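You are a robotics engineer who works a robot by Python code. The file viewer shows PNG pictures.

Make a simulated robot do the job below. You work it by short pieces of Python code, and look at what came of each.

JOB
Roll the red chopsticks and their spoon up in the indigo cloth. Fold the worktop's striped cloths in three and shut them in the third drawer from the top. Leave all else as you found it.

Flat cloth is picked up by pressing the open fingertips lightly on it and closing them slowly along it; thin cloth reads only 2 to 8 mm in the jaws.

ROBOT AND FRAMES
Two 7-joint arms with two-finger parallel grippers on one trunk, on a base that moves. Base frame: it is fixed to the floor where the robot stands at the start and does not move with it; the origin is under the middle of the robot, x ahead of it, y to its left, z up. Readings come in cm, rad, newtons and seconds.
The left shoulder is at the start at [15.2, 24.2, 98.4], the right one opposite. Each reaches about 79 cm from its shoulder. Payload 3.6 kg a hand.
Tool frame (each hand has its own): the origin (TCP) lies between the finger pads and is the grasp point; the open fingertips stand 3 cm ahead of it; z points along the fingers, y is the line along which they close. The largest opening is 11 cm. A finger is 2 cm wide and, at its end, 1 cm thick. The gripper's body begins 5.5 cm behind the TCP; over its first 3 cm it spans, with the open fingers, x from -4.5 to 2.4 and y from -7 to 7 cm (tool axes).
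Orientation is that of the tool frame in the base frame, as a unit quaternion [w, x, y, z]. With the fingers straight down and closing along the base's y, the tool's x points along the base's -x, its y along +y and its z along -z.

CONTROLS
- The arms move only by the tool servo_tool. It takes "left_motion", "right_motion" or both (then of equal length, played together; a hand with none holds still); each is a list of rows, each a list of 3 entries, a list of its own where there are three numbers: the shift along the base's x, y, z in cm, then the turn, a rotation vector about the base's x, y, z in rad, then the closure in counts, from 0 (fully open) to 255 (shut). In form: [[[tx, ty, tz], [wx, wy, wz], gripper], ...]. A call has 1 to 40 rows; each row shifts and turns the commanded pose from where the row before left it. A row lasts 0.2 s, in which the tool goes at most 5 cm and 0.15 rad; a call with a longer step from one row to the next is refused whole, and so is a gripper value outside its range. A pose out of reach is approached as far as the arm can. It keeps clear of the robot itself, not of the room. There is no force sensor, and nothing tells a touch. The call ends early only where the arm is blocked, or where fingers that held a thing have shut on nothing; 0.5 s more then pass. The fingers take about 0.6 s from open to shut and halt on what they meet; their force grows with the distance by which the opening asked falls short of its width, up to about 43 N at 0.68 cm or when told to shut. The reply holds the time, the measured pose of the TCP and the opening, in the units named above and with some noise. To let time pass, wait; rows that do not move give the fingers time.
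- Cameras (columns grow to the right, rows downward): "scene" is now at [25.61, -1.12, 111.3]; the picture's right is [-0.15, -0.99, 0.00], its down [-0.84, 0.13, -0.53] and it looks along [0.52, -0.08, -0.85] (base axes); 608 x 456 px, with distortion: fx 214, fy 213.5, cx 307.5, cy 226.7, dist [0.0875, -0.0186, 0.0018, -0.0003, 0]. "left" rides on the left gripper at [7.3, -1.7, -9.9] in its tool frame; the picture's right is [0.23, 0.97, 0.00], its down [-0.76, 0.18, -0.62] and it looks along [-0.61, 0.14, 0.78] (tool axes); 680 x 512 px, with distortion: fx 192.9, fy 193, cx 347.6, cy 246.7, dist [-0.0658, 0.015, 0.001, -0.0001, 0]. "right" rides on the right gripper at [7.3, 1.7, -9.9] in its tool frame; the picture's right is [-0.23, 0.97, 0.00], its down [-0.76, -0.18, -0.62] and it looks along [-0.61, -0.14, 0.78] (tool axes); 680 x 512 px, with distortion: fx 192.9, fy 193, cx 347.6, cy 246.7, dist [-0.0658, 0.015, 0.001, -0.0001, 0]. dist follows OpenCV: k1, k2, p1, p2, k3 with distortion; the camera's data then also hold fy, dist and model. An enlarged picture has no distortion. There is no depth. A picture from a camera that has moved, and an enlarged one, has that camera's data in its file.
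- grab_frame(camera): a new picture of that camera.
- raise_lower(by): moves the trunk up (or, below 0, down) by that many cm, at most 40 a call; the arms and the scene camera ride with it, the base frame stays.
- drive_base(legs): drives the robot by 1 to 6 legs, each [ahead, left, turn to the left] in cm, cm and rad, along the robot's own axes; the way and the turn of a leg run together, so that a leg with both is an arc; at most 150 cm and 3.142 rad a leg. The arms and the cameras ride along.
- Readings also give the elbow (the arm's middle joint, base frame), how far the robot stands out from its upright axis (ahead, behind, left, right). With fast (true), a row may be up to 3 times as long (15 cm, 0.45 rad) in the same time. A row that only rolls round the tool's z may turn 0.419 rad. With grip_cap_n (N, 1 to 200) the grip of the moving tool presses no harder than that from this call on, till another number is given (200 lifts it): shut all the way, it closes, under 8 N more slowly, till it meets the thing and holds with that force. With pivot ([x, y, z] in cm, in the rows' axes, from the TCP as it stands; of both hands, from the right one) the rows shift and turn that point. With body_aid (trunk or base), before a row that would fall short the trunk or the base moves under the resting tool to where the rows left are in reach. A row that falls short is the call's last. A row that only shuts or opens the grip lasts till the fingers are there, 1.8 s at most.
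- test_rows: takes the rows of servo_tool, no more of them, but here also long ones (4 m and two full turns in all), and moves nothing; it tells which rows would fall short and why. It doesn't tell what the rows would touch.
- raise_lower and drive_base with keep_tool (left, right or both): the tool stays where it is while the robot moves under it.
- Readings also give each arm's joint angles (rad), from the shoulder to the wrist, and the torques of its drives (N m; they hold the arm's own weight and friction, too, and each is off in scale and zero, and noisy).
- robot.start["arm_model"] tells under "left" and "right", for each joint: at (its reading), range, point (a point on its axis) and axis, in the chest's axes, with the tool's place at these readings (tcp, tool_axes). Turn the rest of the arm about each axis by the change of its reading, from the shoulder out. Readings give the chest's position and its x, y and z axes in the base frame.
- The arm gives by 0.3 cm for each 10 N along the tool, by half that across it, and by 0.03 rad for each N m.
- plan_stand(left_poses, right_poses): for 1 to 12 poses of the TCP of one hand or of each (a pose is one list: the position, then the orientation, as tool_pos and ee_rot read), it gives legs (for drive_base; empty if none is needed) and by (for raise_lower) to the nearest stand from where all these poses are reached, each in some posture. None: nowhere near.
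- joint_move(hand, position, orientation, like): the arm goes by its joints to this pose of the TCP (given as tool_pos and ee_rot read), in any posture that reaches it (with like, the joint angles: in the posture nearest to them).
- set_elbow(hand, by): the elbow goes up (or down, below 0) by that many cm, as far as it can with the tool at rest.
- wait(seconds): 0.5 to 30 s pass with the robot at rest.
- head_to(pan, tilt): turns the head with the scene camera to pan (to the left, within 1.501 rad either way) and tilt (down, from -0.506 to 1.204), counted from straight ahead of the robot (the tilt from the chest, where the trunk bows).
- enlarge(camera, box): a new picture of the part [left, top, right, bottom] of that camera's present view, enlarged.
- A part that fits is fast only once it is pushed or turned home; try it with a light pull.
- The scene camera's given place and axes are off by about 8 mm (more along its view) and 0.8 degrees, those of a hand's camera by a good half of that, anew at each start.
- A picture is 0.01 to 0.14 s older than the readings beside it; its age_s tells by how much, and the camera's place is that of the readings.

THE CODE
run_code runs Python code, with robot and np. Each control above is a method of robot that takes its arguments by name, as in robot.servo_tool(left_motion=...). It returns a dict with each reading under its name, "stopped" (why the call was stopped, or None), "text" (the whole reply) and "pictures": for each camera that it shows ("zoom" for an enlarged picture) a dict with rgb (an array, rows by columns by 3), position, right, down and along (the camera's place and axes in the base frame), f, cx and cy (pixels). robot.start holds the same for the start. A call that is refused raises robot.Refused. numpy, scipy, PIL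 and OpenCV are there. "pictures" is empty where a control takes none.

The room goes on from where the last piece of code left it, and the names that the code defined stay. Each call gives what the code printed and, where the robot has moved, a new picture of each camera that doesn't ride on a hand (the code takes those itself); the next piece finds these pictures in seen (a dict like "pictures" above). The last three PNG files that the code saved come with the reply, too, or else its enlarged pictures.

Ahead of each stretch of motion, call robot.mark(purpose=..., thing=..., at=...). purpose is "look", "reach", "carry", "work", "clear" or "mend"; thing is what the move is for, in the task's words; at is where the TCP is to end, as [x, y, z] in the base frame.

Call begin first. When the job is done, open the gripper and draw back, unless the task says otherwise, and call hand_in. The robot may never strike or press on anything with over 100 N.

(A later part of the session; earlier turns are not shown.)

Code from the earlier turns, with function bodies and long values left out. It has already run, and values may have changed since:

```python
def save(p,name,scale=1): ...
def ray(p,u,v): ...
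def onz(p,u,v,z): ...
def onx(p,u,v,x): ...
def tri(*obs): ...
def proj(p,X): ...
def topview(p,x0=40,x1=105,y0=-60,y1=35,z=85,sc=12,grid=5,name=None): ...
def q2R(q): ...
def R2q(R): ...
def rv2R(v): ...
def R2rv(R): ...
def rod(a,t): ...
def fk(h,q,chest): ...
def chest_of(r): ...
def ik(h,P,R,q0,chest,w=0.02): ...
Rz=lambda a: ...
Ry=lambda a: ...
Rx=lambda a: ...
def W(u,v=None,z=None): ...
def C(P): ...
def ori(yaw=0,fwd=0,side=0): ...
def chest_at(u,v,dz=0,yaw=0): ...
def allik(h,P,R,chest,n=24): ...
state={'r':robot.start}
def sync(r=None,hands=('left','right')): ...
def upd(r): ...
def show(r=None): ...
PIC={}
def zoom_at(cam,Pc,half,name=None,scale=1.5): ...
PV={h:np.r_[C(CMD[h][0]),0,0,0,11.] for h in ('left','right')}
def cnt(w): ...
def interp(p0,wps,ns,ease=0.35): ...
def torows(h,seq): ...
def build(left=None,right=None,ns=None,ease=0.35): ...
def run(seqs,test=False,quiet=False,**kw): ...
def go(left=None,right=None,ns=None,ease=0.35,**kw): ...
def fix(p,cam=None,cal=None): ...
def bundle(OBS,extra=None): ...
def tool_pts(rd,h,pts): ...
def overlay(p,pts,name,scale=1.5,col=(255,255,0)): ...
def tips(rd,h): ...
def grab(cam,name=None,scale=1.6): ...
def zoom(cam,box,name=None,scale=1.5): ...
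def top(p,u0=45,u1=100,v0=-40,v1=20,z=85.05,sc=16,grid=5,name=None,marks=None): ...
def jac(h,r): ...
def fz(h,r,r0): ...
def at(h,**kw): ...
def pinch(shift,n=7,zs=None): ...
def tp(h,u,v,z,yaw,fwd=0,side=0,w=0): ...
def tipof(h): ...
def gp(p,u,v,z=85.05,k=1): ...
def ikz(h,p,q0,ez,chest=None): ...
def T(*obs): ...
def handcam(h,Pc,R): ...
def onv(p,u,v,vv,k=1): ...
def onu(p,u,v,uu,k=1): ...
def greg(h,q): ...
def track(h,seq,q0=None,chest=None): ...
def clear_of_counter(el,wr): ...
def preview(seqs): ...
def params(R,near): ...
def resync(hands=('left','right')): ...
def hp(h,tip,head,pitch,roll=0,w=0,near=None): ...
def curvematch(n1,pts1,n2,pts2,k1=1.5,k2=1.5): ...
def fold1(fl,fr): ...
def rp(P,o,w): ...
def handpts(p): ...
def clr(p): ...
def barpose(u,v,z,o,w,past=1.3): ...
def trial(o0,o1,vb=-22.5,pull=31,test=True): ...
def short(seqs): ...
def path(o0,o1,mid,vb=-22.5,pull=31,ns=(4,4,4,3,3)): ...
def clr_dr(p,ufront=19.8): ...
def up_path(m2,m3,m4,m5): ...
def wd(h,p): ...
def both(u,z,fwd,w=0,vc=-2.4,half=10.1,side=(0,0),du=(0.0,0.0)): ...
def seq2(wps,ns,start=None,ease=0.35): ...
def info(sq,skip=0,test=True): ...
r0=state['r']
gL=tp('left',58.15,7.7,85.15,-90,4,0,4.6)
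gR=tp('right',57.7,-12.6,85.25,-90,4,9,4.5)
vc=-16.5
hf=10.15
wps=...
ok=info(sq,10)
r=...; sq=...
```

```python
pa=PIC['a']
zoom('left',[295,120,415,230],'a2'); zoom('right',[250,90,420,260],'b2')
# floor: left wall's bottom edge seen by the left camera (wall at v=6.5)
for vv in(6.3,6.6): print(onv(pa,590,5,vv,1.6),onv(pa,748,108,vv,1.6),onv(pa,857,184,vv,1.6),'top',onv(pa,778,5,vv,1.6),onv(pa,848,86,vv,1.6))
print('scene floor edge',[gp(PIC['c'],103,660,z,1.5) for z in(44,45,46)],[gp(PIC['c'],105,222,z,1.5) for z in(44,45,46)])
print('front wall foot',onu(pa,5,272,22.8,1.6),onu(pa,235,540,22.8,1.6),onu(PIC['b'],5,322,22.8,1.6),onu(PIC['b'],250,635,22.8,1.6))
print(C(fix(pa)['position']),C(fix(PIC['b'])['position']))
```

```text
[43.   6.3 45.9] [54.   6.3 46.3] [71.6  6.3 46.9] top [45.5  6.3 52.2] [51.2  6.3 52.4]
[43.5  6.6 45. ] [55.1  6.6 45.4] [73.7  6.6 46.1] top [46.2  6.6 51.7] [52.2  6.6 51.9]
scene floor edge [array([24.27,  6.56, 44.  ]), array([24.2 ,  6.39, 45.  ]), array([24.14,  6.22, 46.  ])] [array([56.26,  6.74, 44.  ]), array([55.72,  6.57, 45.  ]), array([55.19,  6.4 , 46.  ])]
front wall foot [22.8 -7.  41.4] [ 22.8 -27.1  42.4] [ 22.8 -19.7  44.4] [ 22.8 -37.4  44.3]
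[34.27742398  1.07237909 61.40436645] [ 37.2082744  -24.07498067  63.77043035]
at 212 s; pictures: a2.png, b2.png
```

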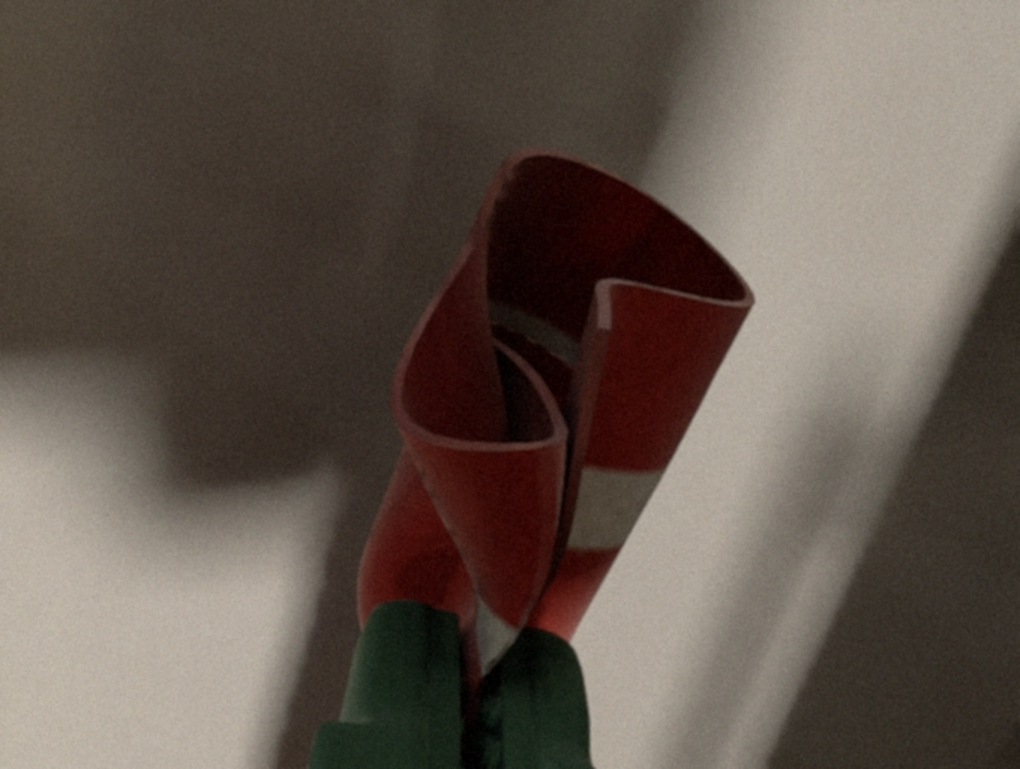

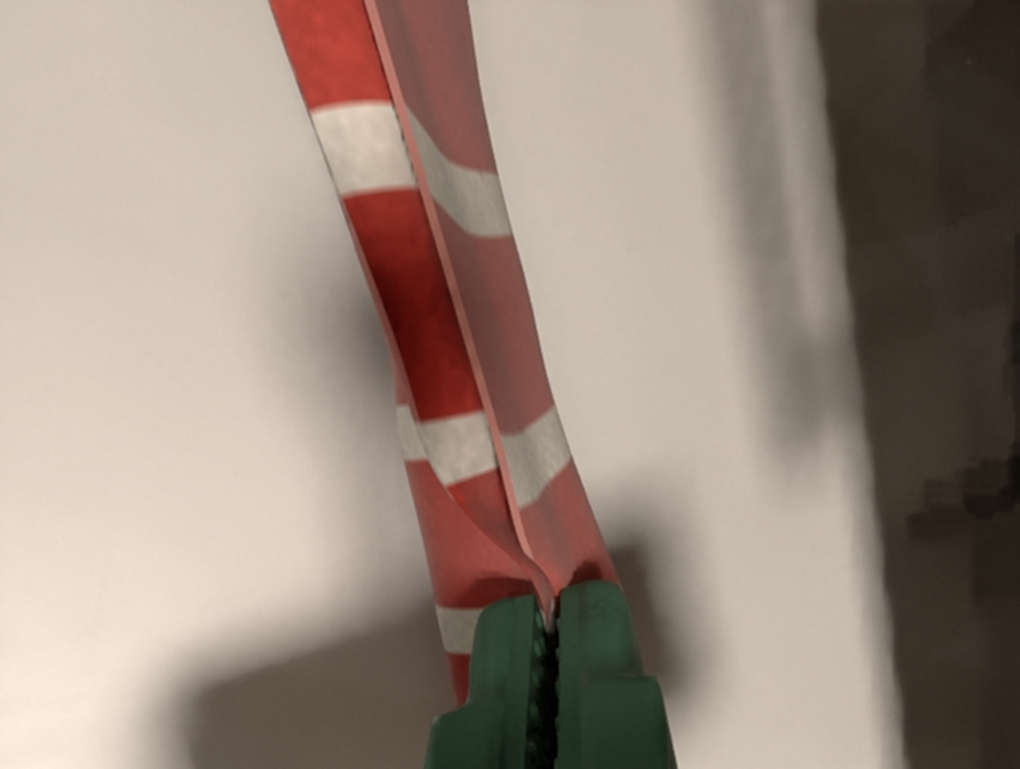

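```python
for ln,sd,u0 in[(40,24,46),(38,26,45.6),(42,26,46.5)]:
    wps=[both(u0,50.8,ln,vc=vc,half=hf,side=(0,sd)),both(u0-1.3,48.9,ln,vc=vc,half=hf,side=(0,sd)),both(u0-4.6,47.0,ln,vc=vc,half=hf,side=(0,sd))]
    sq=seq2(wps,[4,3,4]); print('--',ln,sd,u0); info(sq)
```

```text
-- 40 24 46
left clr [ 4.   8.2 -0.  14.5  3.5  1.6] wd 44.9 step 1.2 0.065
right clr [ 3.9  8.9 -0.1 14.9  1.9  0.6] wd 39.0 step 1.2 0.066
left q_end [ 1.37 -0.04 -2.22  1.57  0.78 -1.7   1.16] elbow_end [35. 17. 80.] min clear 9.7 j5 range 0.78 0.97 j7 0.99 1.16 err 0.00 0.000
right q_end [ 0.19  0.84 -0.65  1.82 -2.86  0.41 -1.02] elbow_end [  8. -50.  76.] min clear 14.2 j5 range -2.86 -2.79 j7 -1.02 -0.87 err 0.00 0.000
every row is in reach
-- 38 26 45.6
left clr [ 4.2  8.1  0.  14.4  3.5  1.6] wd 44.9 step 1.2 0.053
right clr [ 3.9  8.8 -0.2 14.7  1.8  0.6] wd 39.1 step 1.2 0.058
left q_end [ 1.38 -0.03 -2.21  1.58  0.8  -1.68  1.14] elbow_end [35. 17. 80.] min clear 9.7 j5 range 0.80 0.98 j7 0.98 1.14 err 0.00 0.000
right q_end [ 0.29  0.93 -0.8   1.81 -2.86  0.35 -0.87] elbow_end [ 10. -52.  78.] min clear 13.9 j5 range -2.86 -2.74 j7 -0.91 -0.87 err 0.00 0.000
every row is in reach
-- 42 26 46.5
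left clr [ 4.1  8.2 -0.1 14.6  3.4  1.6] wd 44.9 step 1.2 0.077
right clr [ 4.1  8.9 -0.3 14.9  1.5  0.6] wd 39.2 step 1.2 0.080
left q_end [ 1.36 -0.05 -2.23  1.55  0.75 -1.72  1.17] elbow_end [35. 16. 80.] min clear 9.8 j5 range 0.75 0.97 j7 0.99 1.17 err 0.00 0.000
right q_end [ 0.24  0.87 -0.72  1.78 -2.86  0.3  -0.94] elbow_end [  9. -51.  77.] min clear 14.0 j5 range -2.86 -2.78 j7 -0.94 -0.87 err 0.00 0.000
every row is in reach
at 212 s; pictures: scene
```

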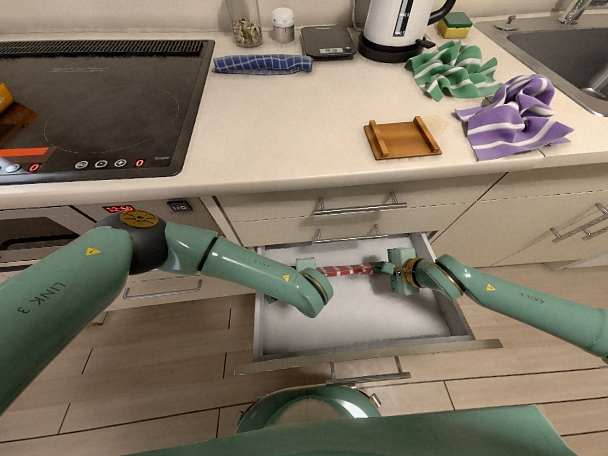

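```python
ln,sd,u0=40,24,44.9
wps=[both(u0,50.8,ln,vc=vc,half=hf,side=(0,sd)),both(u0-1.0,48.9,ln,vc=vc,half=hf,side=(0,sd)),both(u0-4.0,47.2,ln,vc=vc,half=hf,side=(0,sd))]
sq=seq2(wps,[3,3,4])
if info(sq):
    r0=state['r']
    robot.mark(purpose='carry',thing='folded red striped cloth',at=W(wps[-1][1][:3]).tolist())
    r=run(sq); print(fz('left',r,r0),fz('right',r,r0))
    zoom('left',[295,120,425,230],'a2'); zoom('right',[250,90,420,260],'b2'); zoom('scene',[260,220,420,340],'c')
```

```text
left clr [ 3.7  8.4  1.  15.   4.6  1.8] wd 44.9 step 1.1 0.087
right clr [ 3.5  9.   0.6 15.3  3.   0.8] wd 39.0 step 1.1 0.089
left q_end [ 1.37 -0.04 -2.22  1.58  0.79 -1.72  1.17] elbow_end [35. 17. 80.] min clear 9.8 j5 range 0.79 0.96 j7 1.01 1.17 err 0.00 0.000
right q_end [ 0.16  0.84 -0.62  1.83 -2.86  0.41 -1.04] elbow_end [  7. -50.  76.] min clear 14.9 j5 range -2.86 -2.81 j7 -1.04 -0.87 err 0.00 0.000
every row is in reach
left rows 10 max step 1.05 cm 0.087 rad
right rows 10 max step 1.05 cm 0.089 rad
t 214.4 stopped None
  left uvz [38.97 -6.39 49.92] err [-0.   -0.04  0.07] rot [-0.004  0.001 -0.002] w 0.28 q [1.34, -0.01, -2.18, 1.59, 0.75, -1.74, 1.13] tau [8.94, -2.52, 4.01, 1.74, -0.32, -0.6, -0.06]
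  right uvz [ 39.04 -27.96  48.99] err [-0.1  -0.09  0.04] rot [ 0.002  0.001 -0.001] w 0.28 q [0.12, 0.81, -0.56, 1.84, -2.79, 0.43, -1.16] tau [2.46, 6.18, 3.29, 5.08, -0.15, -0.76, 0.36]
4.451873552389276 2.6272115961895306
at 214 s; pictures: scene, a2.png, b2.png, c.png
```

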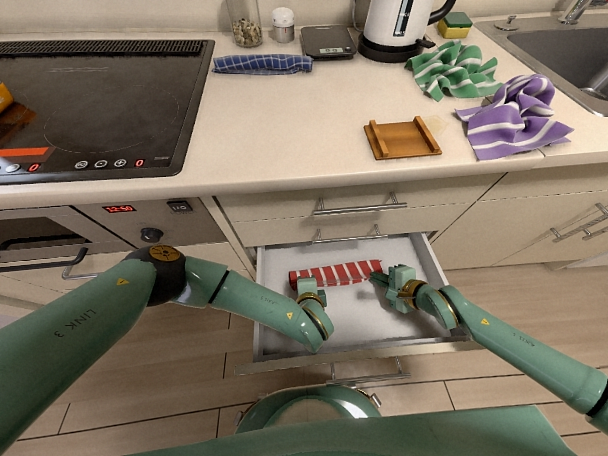

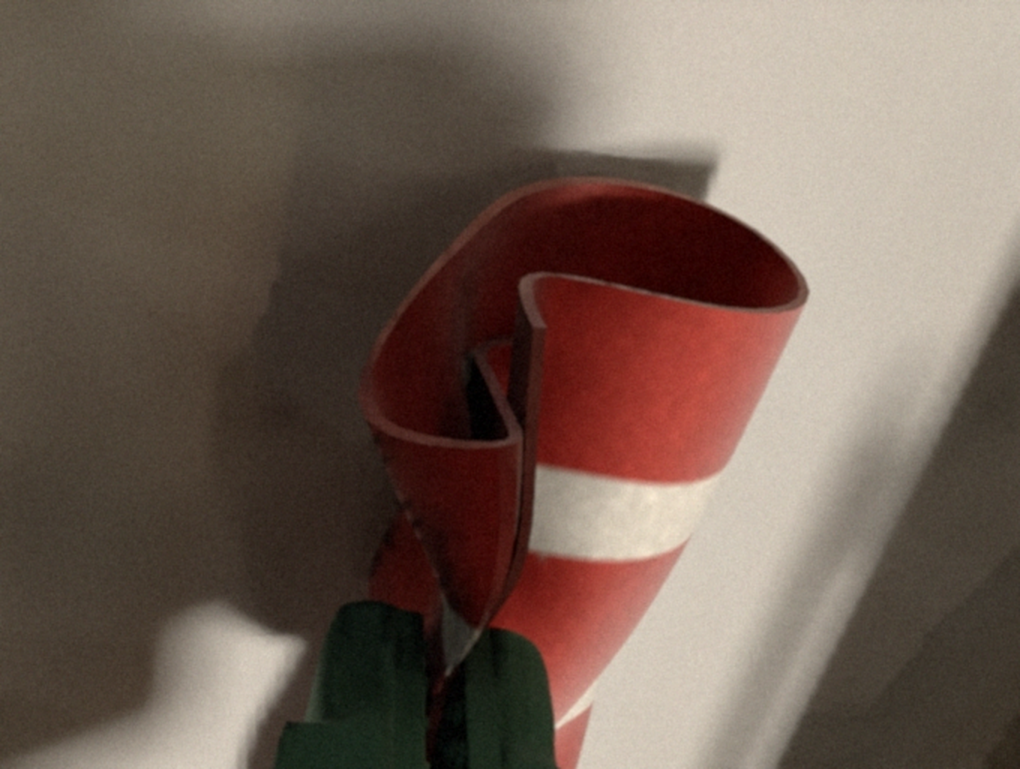

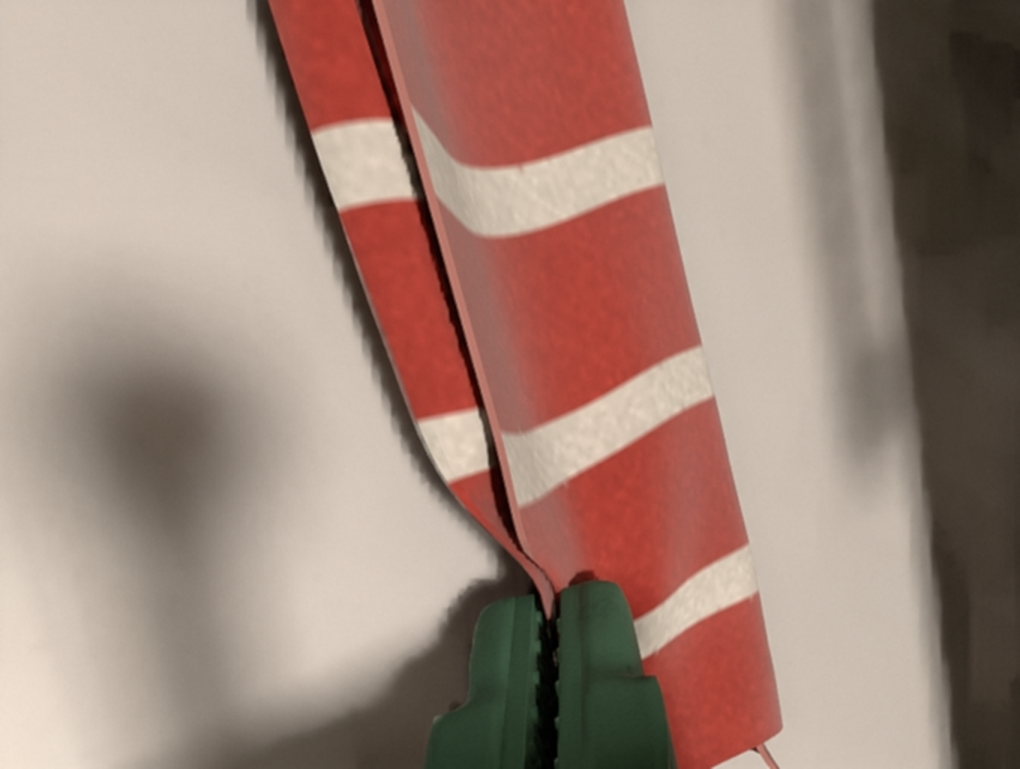

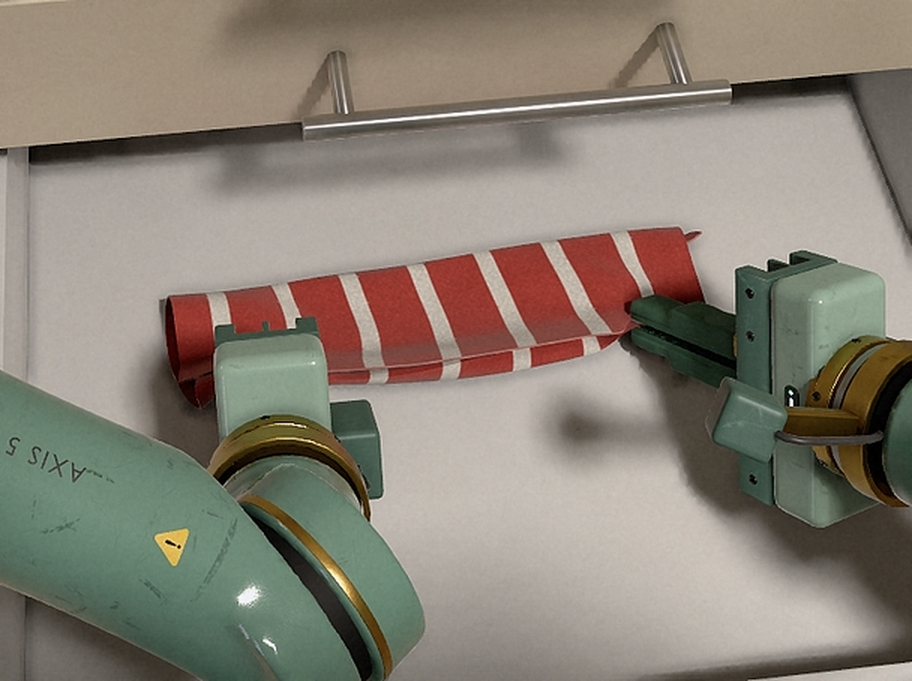

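```python
wps=[both(40.7,47.3,ln,w=2.4,vc=vc,half=hf,side=(0,sd)),both(37.8,48.3,35,w=2.4,vc=vc,half=hf,side=(0,sd)),both(37,53,25,w=2.6,vc=vc,half=hf,side=(0,sd))]
sq=seq2(wps,[3,3,3])
if info(sq):
    robot.mark(purpose='clear',thing='folded red striped cloth',at=W(wps[-1][1][:3]).tolist())
    r=run(sq)
    zoom('left',[315,130,465,260],'a2'); grab('right','b2'); zoom('scene',[260,220,420,340],'c')
```

```text
left clr [ 2.4  9.8  5.7 15.5  8.6  1.1] wd 40.7 step 2.1 0.071
right clr [ 2.1 10.2  4.8 16.2  7.   0.1] wd 34.1 step 2.1 0.071
left q_end [ 1.45  0.07 -2.02  1.86  1.11 -1.82  1.06] elbow_end [37. 20. 82.] min clear 10.6 j5 range 0.75 1.11 j7 1.06 1.15 err 0.00 0.000
right q_end [ 0.14  1.   -0.54  2.14 -2.7   0.84 -1.11] elbow_end [  8. -54.  80.] min clear 18.8 j5 range -2.81 -2.70 j7 -1.16 -1.11 err 0.00 0.000
every row is in reach
left rows 9 max step 2.12 cm 0.071 rad
right rows 9 max step 2.12 cm 0.071 rad
t 222.2 stopped None
  left uvz [35.76 -6.37 56.05] err [ 0.03 -0.02 -0.02] rot [-0.001 -0.004 -0.003] w 2.38 q [1.44, 0.07, -2.0, 1.86, 1.1, -1.84, 1.05] tau [9.5, -2.87, 5.13, 2.87, -0.53, -0.18, -0.1]
  right uvz [ 35.73 -28.    55.16] err [-0.11 -0.13  0.03] rot [-0.001  0.001 -0.004] w 2.38 q [0.04, 0.91, -0.38, 2.14, -2.69, 0.93, -1.27] tau [2.46, 5.03, 2.75, 5.45, 0.15, -0.72, 0.35]
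at 222 s; pictures: scene, a2.png, b2.png, c.png
```

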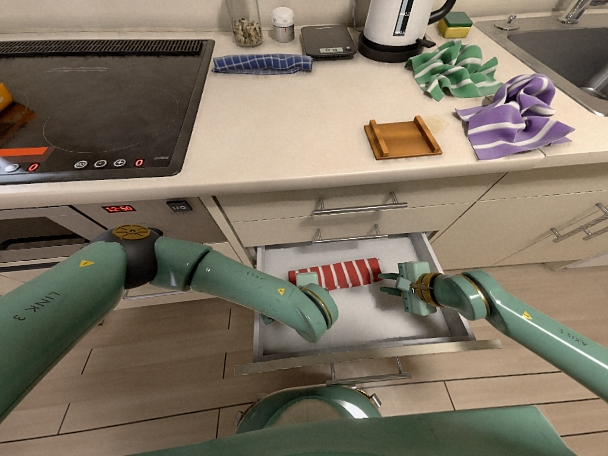

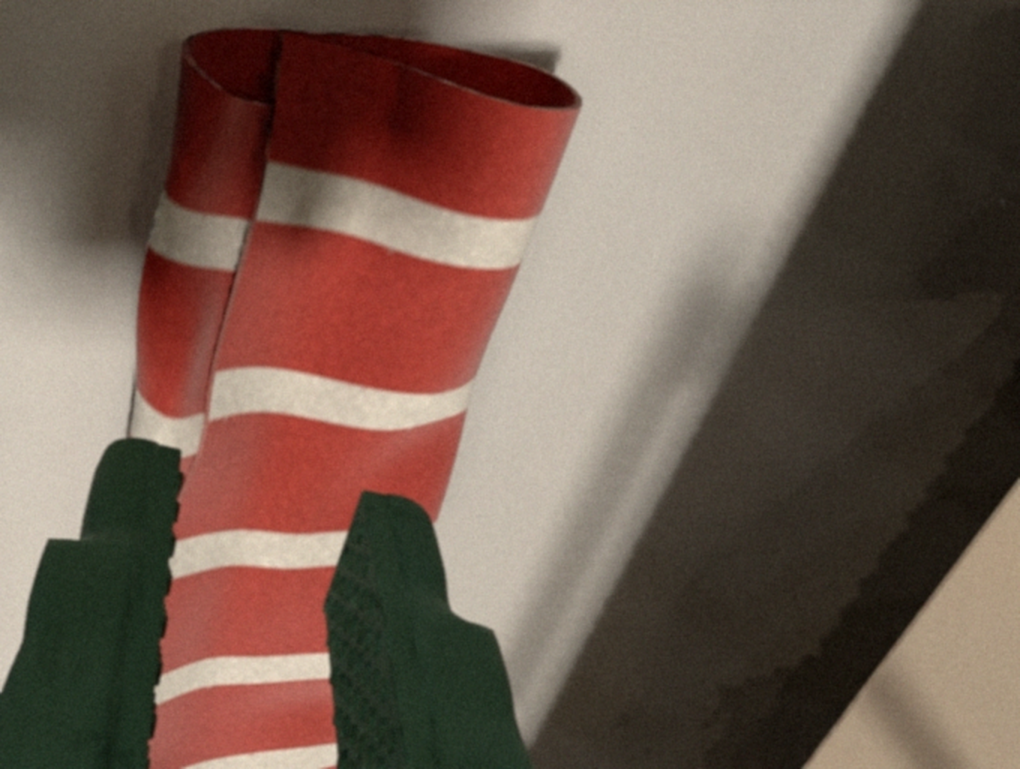

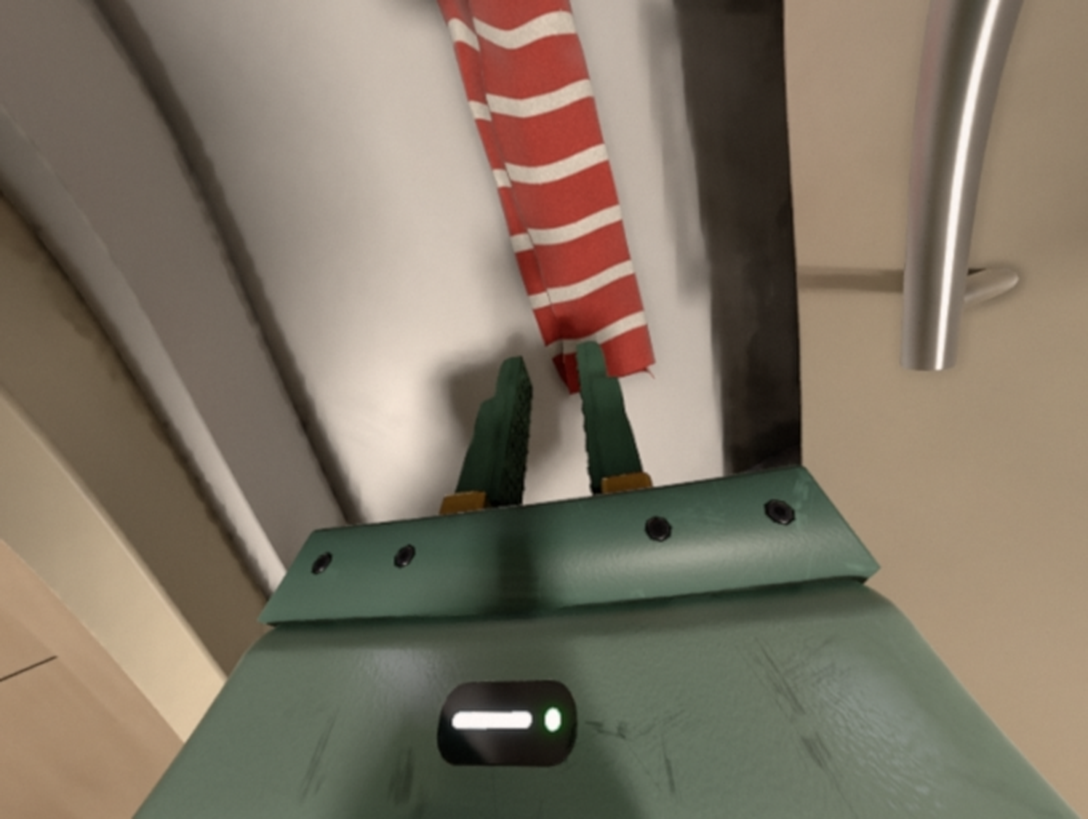

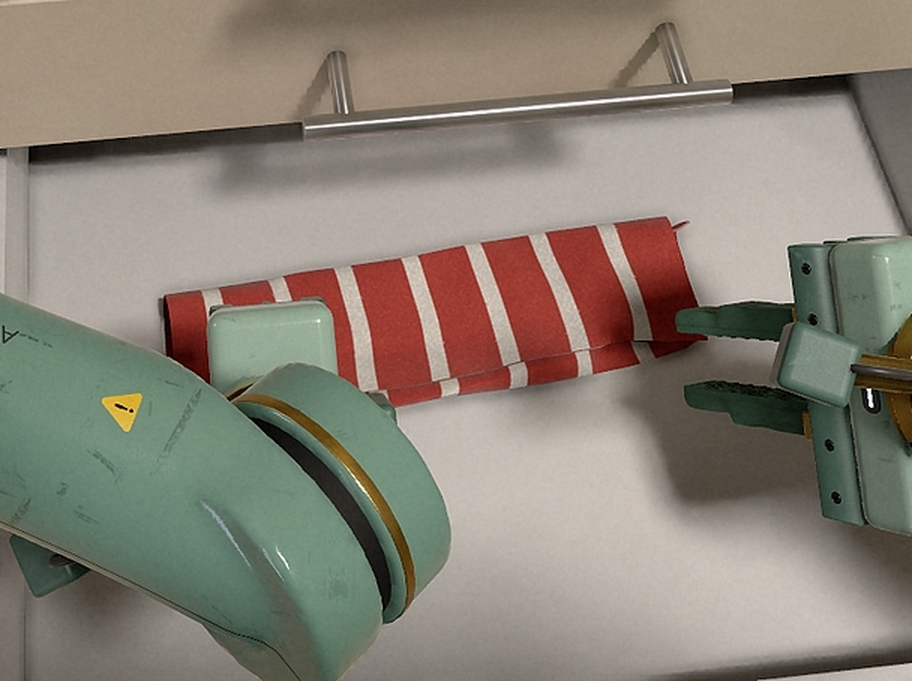

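```python
pc=PIC['c']; print('red strip',gp(pc,165,297,46.2,1.5),gp(pc,667,217,46.2,1.5),gp(pc,705,338,45.7,1.5),gp(pc,400,405,45.7,1.5))
zoom('scene',[445,62,585,172],'pu0'); zoom('scene',[398,28,518,113],'gr0')
p=zoom('scene',[390,20,600,175],'pg0',scale=0)
_=top(p,u0=44,u1=92,v0=-70,v1=-28,z=85.3,sc=20,name='pgtop')
```

```text
red strip [45.09 -1.23 46.2 ] [ 47.15 -30.15  46.2 ] [ 40.11 -30.52  45.7 ] [ 38.08 -13.35  45.7 ]
at 222 s; pictures: pu0.png, gr0.png, pgtop.png
```

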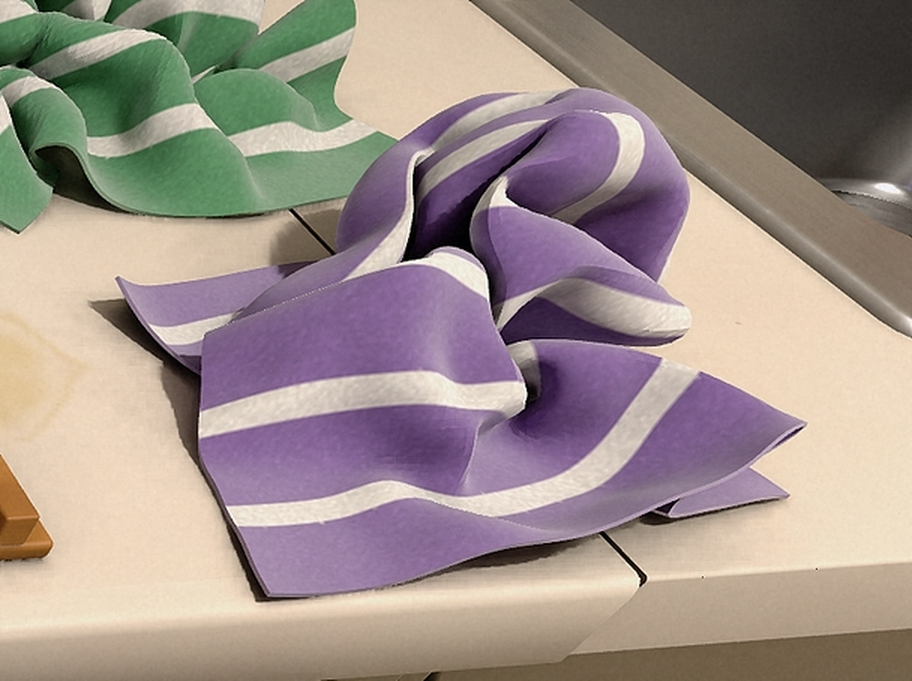

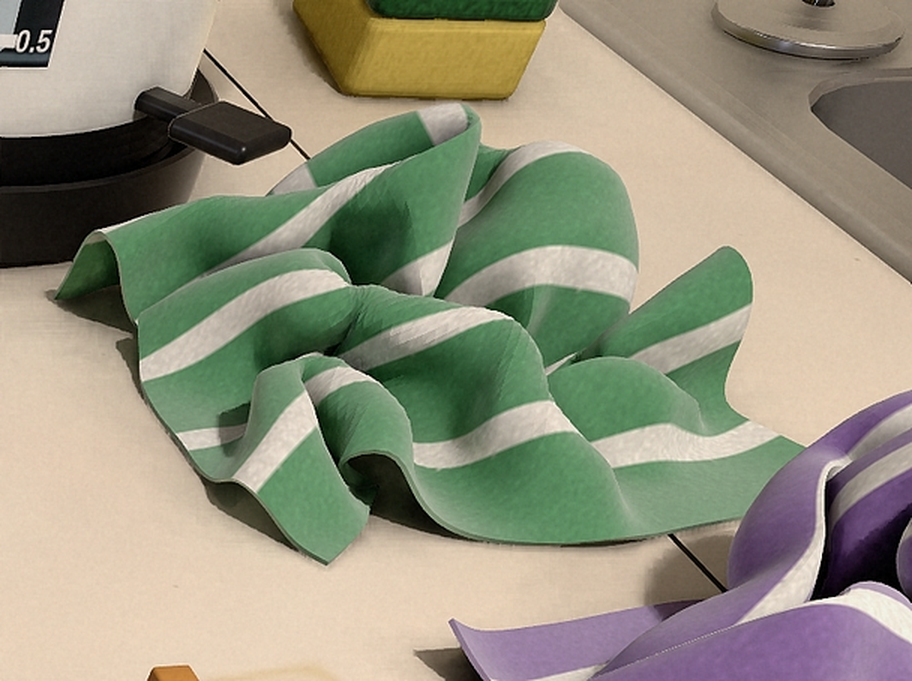

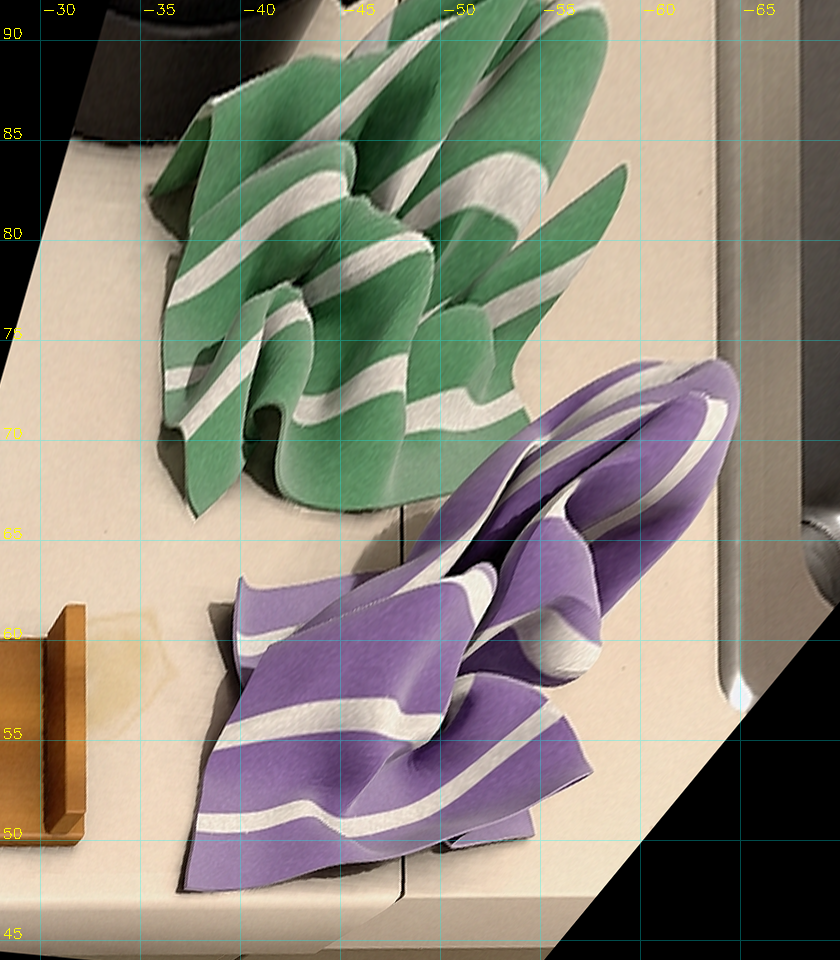

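```python
zoom('scene',[452,95,512,140],'pu1'); zoom('scene',[455,125,515,170],'pu2'); zoom('scene',[525,115,585,160],'pu3')
hovL=tp('left',46,-9,94,0,14,0,3.2); hovR=tp('right',57,-24,97,-180,10,0,3.2)
for sd in(24,18,28):
    L=[tp('left',37.5,-5,72,-80,6,0,2.8),tp('left',39.5,-5,89,-40,6,0,3),hovL]
    Rr=[tp('right',37.5,-27,72,-90,6,sd,2.8),tp('right',40.5,-25,90,-130,4,8,3),hovR]
    sq=build(L,Rr,[6,7,8],ease=0.3); info(sq)
```

```text
left clr [7.4 2.8 6.3 2.6 5.2 9. ] wd 35.9 step 4.0 0.118
right clr [6.8 2.3 4.6 3.2 5.3 7.9] wd 27.2 step 3.9 0.143
left q_end [ 2.58  0.07 -1.7   1.61  2.49 -1.76  2.04] elbow_end [ 36.  19. 116.] min clear 8.3 j5 range 1.18 2.52 j7 1.04 2.04 err 0.00 0.000
right q_end [ 2.07  0.57 -1.08  1.51 -2.84  2.74 -0.27] elbow_end [ 37. -43. 103.] min clear 13.0 j5 range -2.84 -2.23 j7 -1.26 -0.27 err 0.00 0.000
every row is in reach
left clr [7.4 2.8 6.3 2.6 5.2 9. ] wd 35.9 step 4.0 0.118
right clr [6.8 2.5 4.6 3.3 5.4 7.9] wd 26.5 step 4.0 0.136
left q_end [ 2.58  0.07 -1.7   1.61  2.49 -1.76  2.04] elbow_end [ 36.  19. 116.] min clear 8.3 j5 range 1.18 2.52 j7 1.04 2.04 err 0.00 0.000
right q_end [ 2.06  0.56 -1.07  1.51 -2.86  2.75 -0.29] elbow_end [ 37. -43. 103.] min clear 13.3 j5 range -2.86 -2.39 j7 -1.25 -0.29 err 0.00 0.000
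every row is in reach
left clr [7.4 2.8 6.3 2.6 5.2 9. ] wd 35.9 step 4.0 0.118
right clr [6.7 2.2 4.6 3.2 5.3 7.9] wd 27.5 step 3.9 0.149
left q_end [ 2.58  0.07 -1.7   1.61  2.49 -1.76  2.04] elbow_end [ 36.  19. 116.] min clear 8.3 j5 range 1.18 2.52 j7 1.04 2.04 err 0.00 0.000
right q_end [ 2.07  0.57 -1.09  1.51 -2.81  2.71 -0.25] elbow_end [ 37. -43. 103.] min clear 12.8 j5 range -2.81 -2.12 j7 -1.27 -0.25 err 0.00 0.000
every row is in reach
at 222 s; pictures: scene, pu1.png, pu2.png, pu3.png
```

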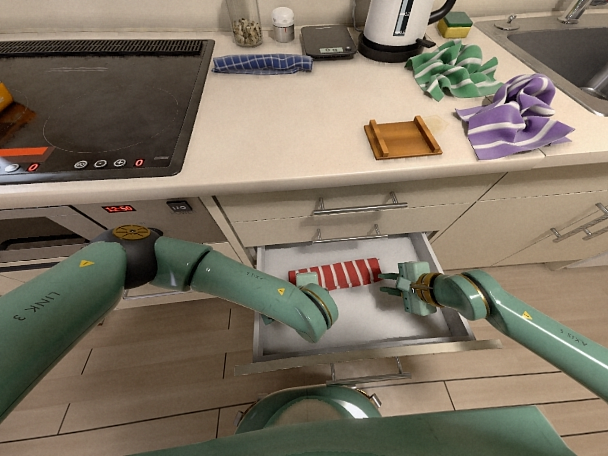

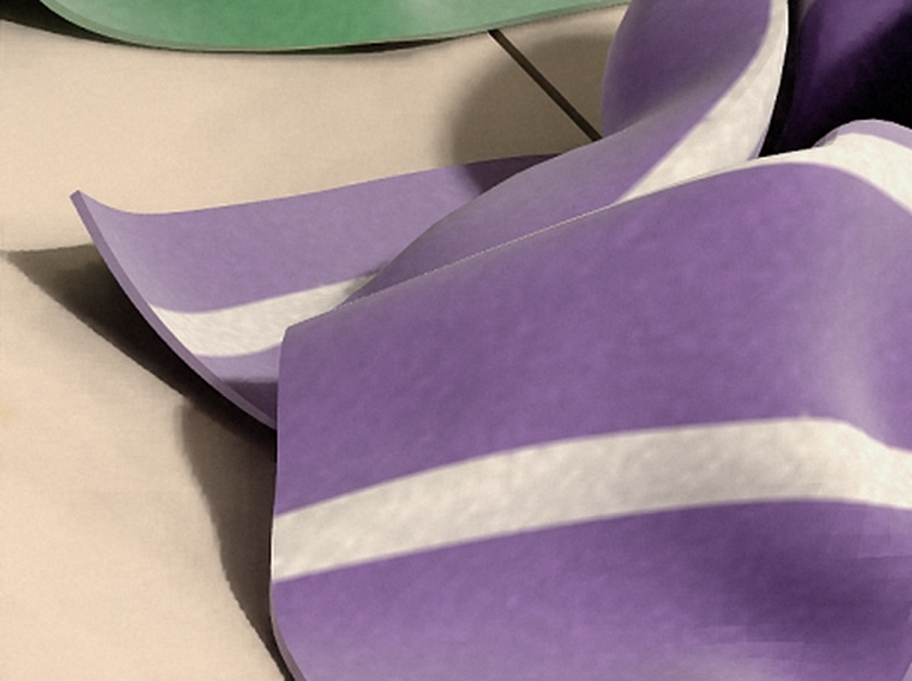

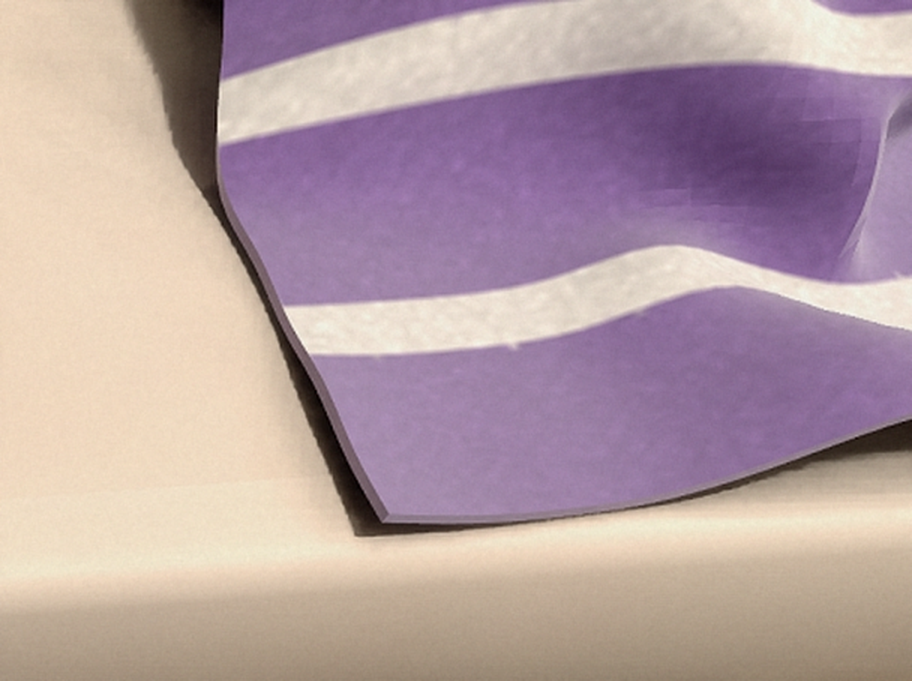

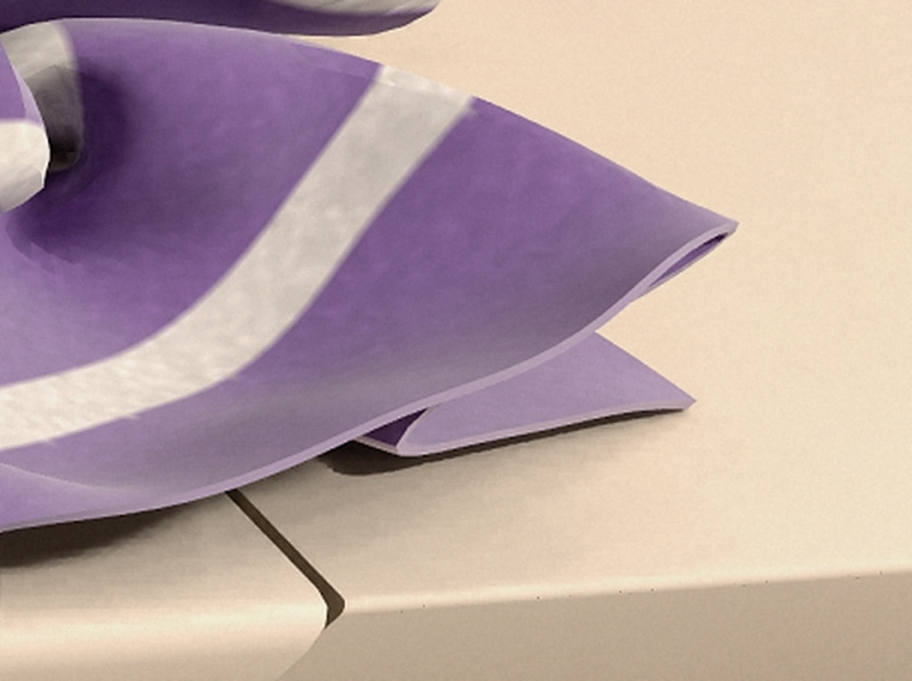

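```python
hovL=tp('left',46,-10,93.5,0,14,0,3.2); hovR=tp('right',58,-22,97,-180,14,4,3.2)
L=[tp('left',37.5,-5,72,-80,6,0,2.8),tp('left',39.5,-5,89,-40,6,0,3),hovL]
Rr=[tp('right',37.5,-27,72,-90,6,24,2.8),tp('right',40.5,-25,90,-130,4,8,3),hovR]
sq=build(L,Rr,[6,7,8],ease=0.3)
if info(sq):
    robot.mark(purpose='reach',thing='purple striped cloth',at=W(hovL[:3]+[0,-25,0]).tolist())
    r=run(sq); print(C(r['right_elbow']),C(r['left_elbow']))
    if not r['stopped']:
        r=upd(robot.drive_base(legs=[[0,-25,0]])); print(r['text'][:600]); resync(); show()
        b=r['robot x, y, heading']; print('base',C([b[0],b[1],0]),b[2]); print(PV)
        grab('left','pl1'); grab('right','pr1')
```

```text
left clr [7.4 2.8 6.3 2.6 5.2 9. ] wd 35.9 step 4.0 0.118
right clr [6.8 2.3 4.6 3.2 5.3 7.9] wd 27.2 step 3.9 0.144
left q_end [ 2.57  0.04 -1.7   1.59  2.48 -1.76  2.05] elbow_end [ 36.  18. 116.] min clear 8.3 j5 range 1.18 2.52 j7 1.04 2.05 err 0.00 0.000
right q_end [ 1.99  0.53 -0.96  1.54 -2.86  2.66 -0.2 ] elbow_end [ 38. -42. 101.] min clear 13.0 j5 range -2.86 -2.23 j7 -1.26 -0.20 err 0.00 0.000
every row is in reach
left rows 21 max step 3.98 cm 0.118 rad
right rows 21 max step 3.95 cm 0.144 rad
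t 226.9 stopped None
  left uvz [ 45.4  -10.05  96.78] err [ 0.13 -0.05  0.02] rot [0.004 0.003 0.002] w 2.98 q [2.56, 0.03, -1.7, 1.58, 2.49, -1.77, 2.05] tau [12.04, 4.35, 5.75, -3.45, -0.36, 0.07, -0.08]
  right uvz [ 57.25 -22.28  99.56] err [-0.03 -0.07  0.01] rot [-0.003  0.002 -0.001] w 2.98 q [2.15, 0.6, -1.22, 1.54, -2.44, 2.33, 0.08] tau [14.64, -0.61, 5.64, 0.53, -0.16, -0.56, 0.4]
[ 36.45465399 -43.53993916 104.8       ] [ 35.71887757  18.35920165 116.11      ]
time_s: 229.1
left_tool_pos: [50.46, -27.18, 96.76]
left_ee_rot: [0.12, -0.08, 0.989, 0.012]
left_gripper_width: 2.98
left_joint angles: [2.562, 0.033, -1.695, 1.58, 2.487, -1.768, 2.049]
left_joint torques: [12.23, 3.54, 5.3, -3.72, -0.25, -0.08, 0.0]
left_elbow: [36.3, -0.59, 116.09]
right_tool_pos: [64.1, -37.38, 99.54]
right_ee_rot: [-0.043, 0.989, 0.084, 0.118]
right_gripper_width: 2.98
right_joint angles: [2.149, 0.606, -1.222, 1.541, -2.44, 2.328, 0.075]
right_joint torques: [15.5, -0.98, 5.43, 0.4, -0.08, -0.48, 0.37]
right_elbow: [47.01, -61.7, 104.79]
trunk travel left (down, up): [-
t 229.1 stopped None
  left uvz [ 45.42 -34.96  96.76] err [0. 0. 0.] rot [0. 0. 0.] w 2.98 q [2.56, 0.03, -1.7, 1.58, 2.49, -1.77, 2.05] tau [12.23, 3.54, 5.3, -3.72, -0.25, -0.08, 0.0]
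  right uvz [ 57.23 -47.23  99.54] err [0. 0. 0.] rot [0. 0. 0.] w 2.98 q [2.15, 0.61, -1.22, 1.54, -2.44, 2.33, 0.08] tau [15.5, -0.98, 5.43, 0.4, -0.08, -0.48, 0.37]
base [ -5.28640643 -28.93621446   0.        ] 0.159
{'left': array([ 4.54153849e+01, -3.49629349e+01,  9.67600000e+01, -6.34262448e-02,
        1.38575521e+01,  2.52289781e-01,  3.20000000e+00]), 'right': array([  57.23161001,  -47.2294105 ,   99.54      , -180.04109733,
         13.91288299,    3.83940297,    3.2       ])}
at 229 s; pictures: scene, pl1.png, pr1.png
```

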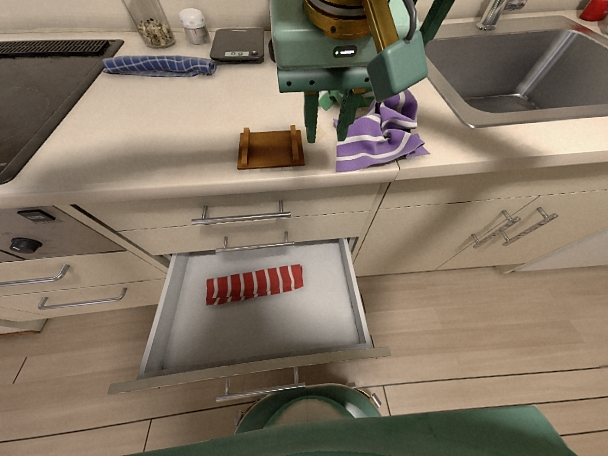

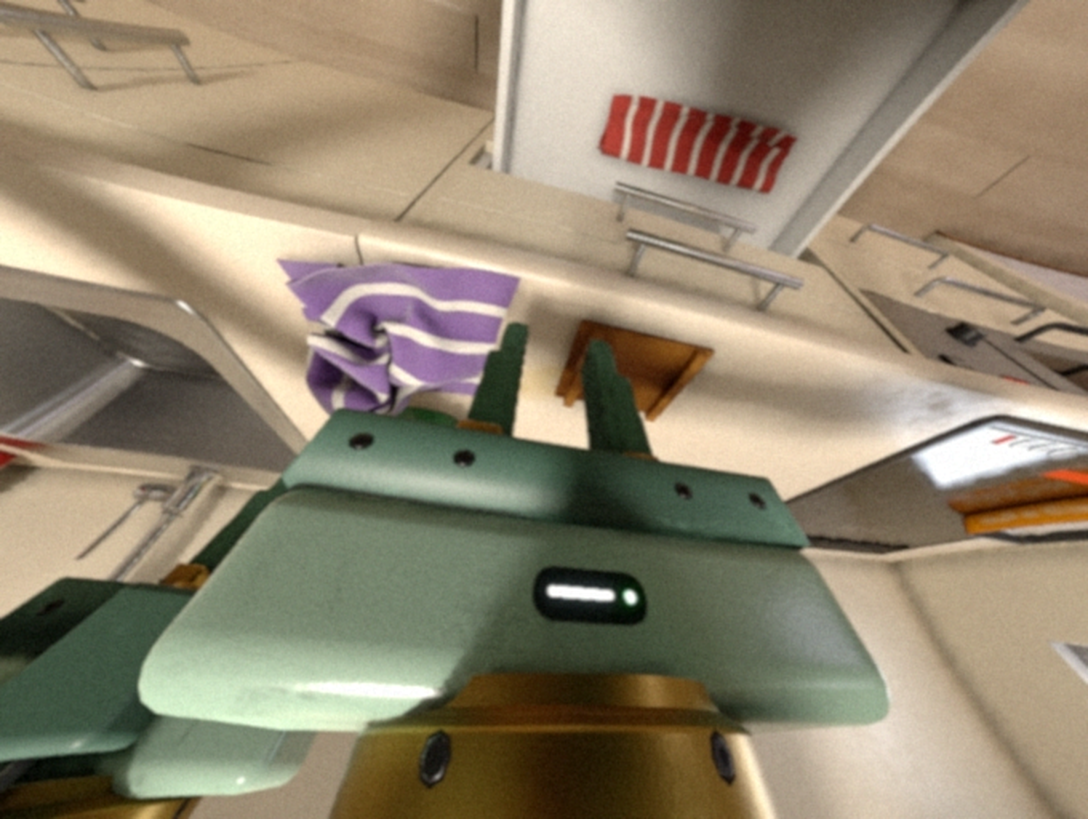

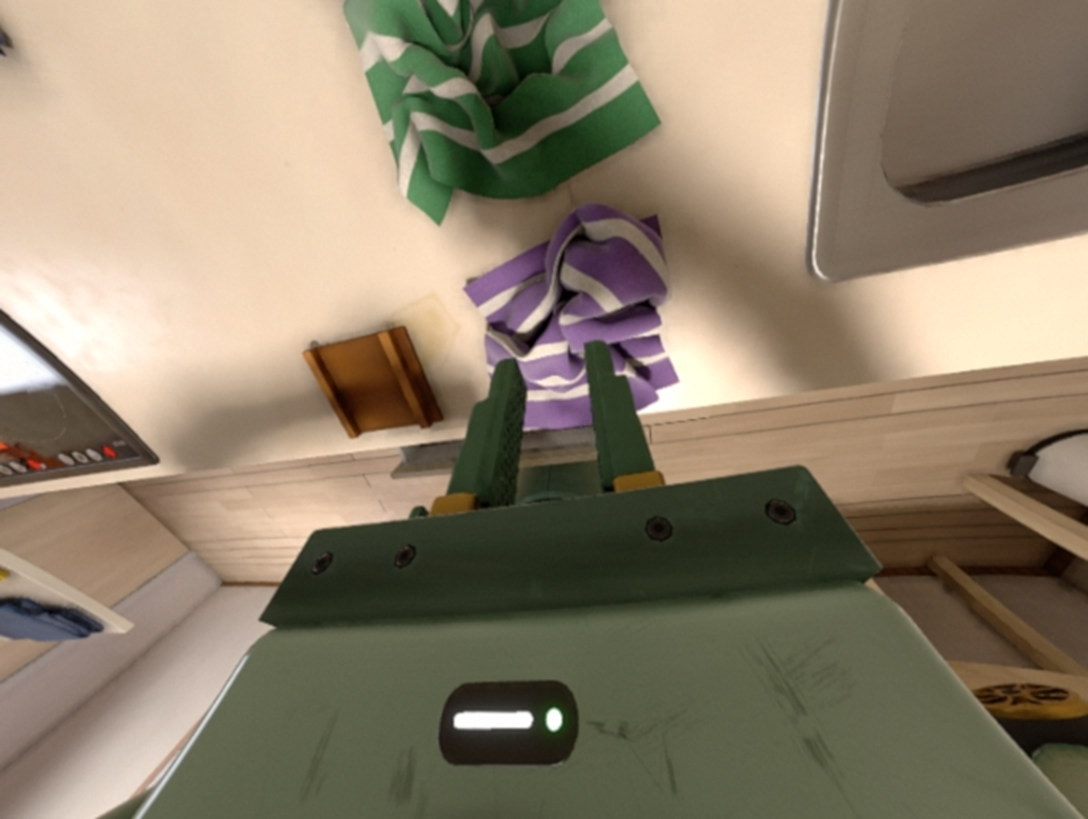

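```python
zoom('right',[270,120,450,280],'pr2'); zoom('left',[250,140,370,250],'pl2'); zoom('scene',[315,110,415,185],'ps2')
```

```text
at 229 s; pictures: pr2.png, pl2.png, ps2.png
```

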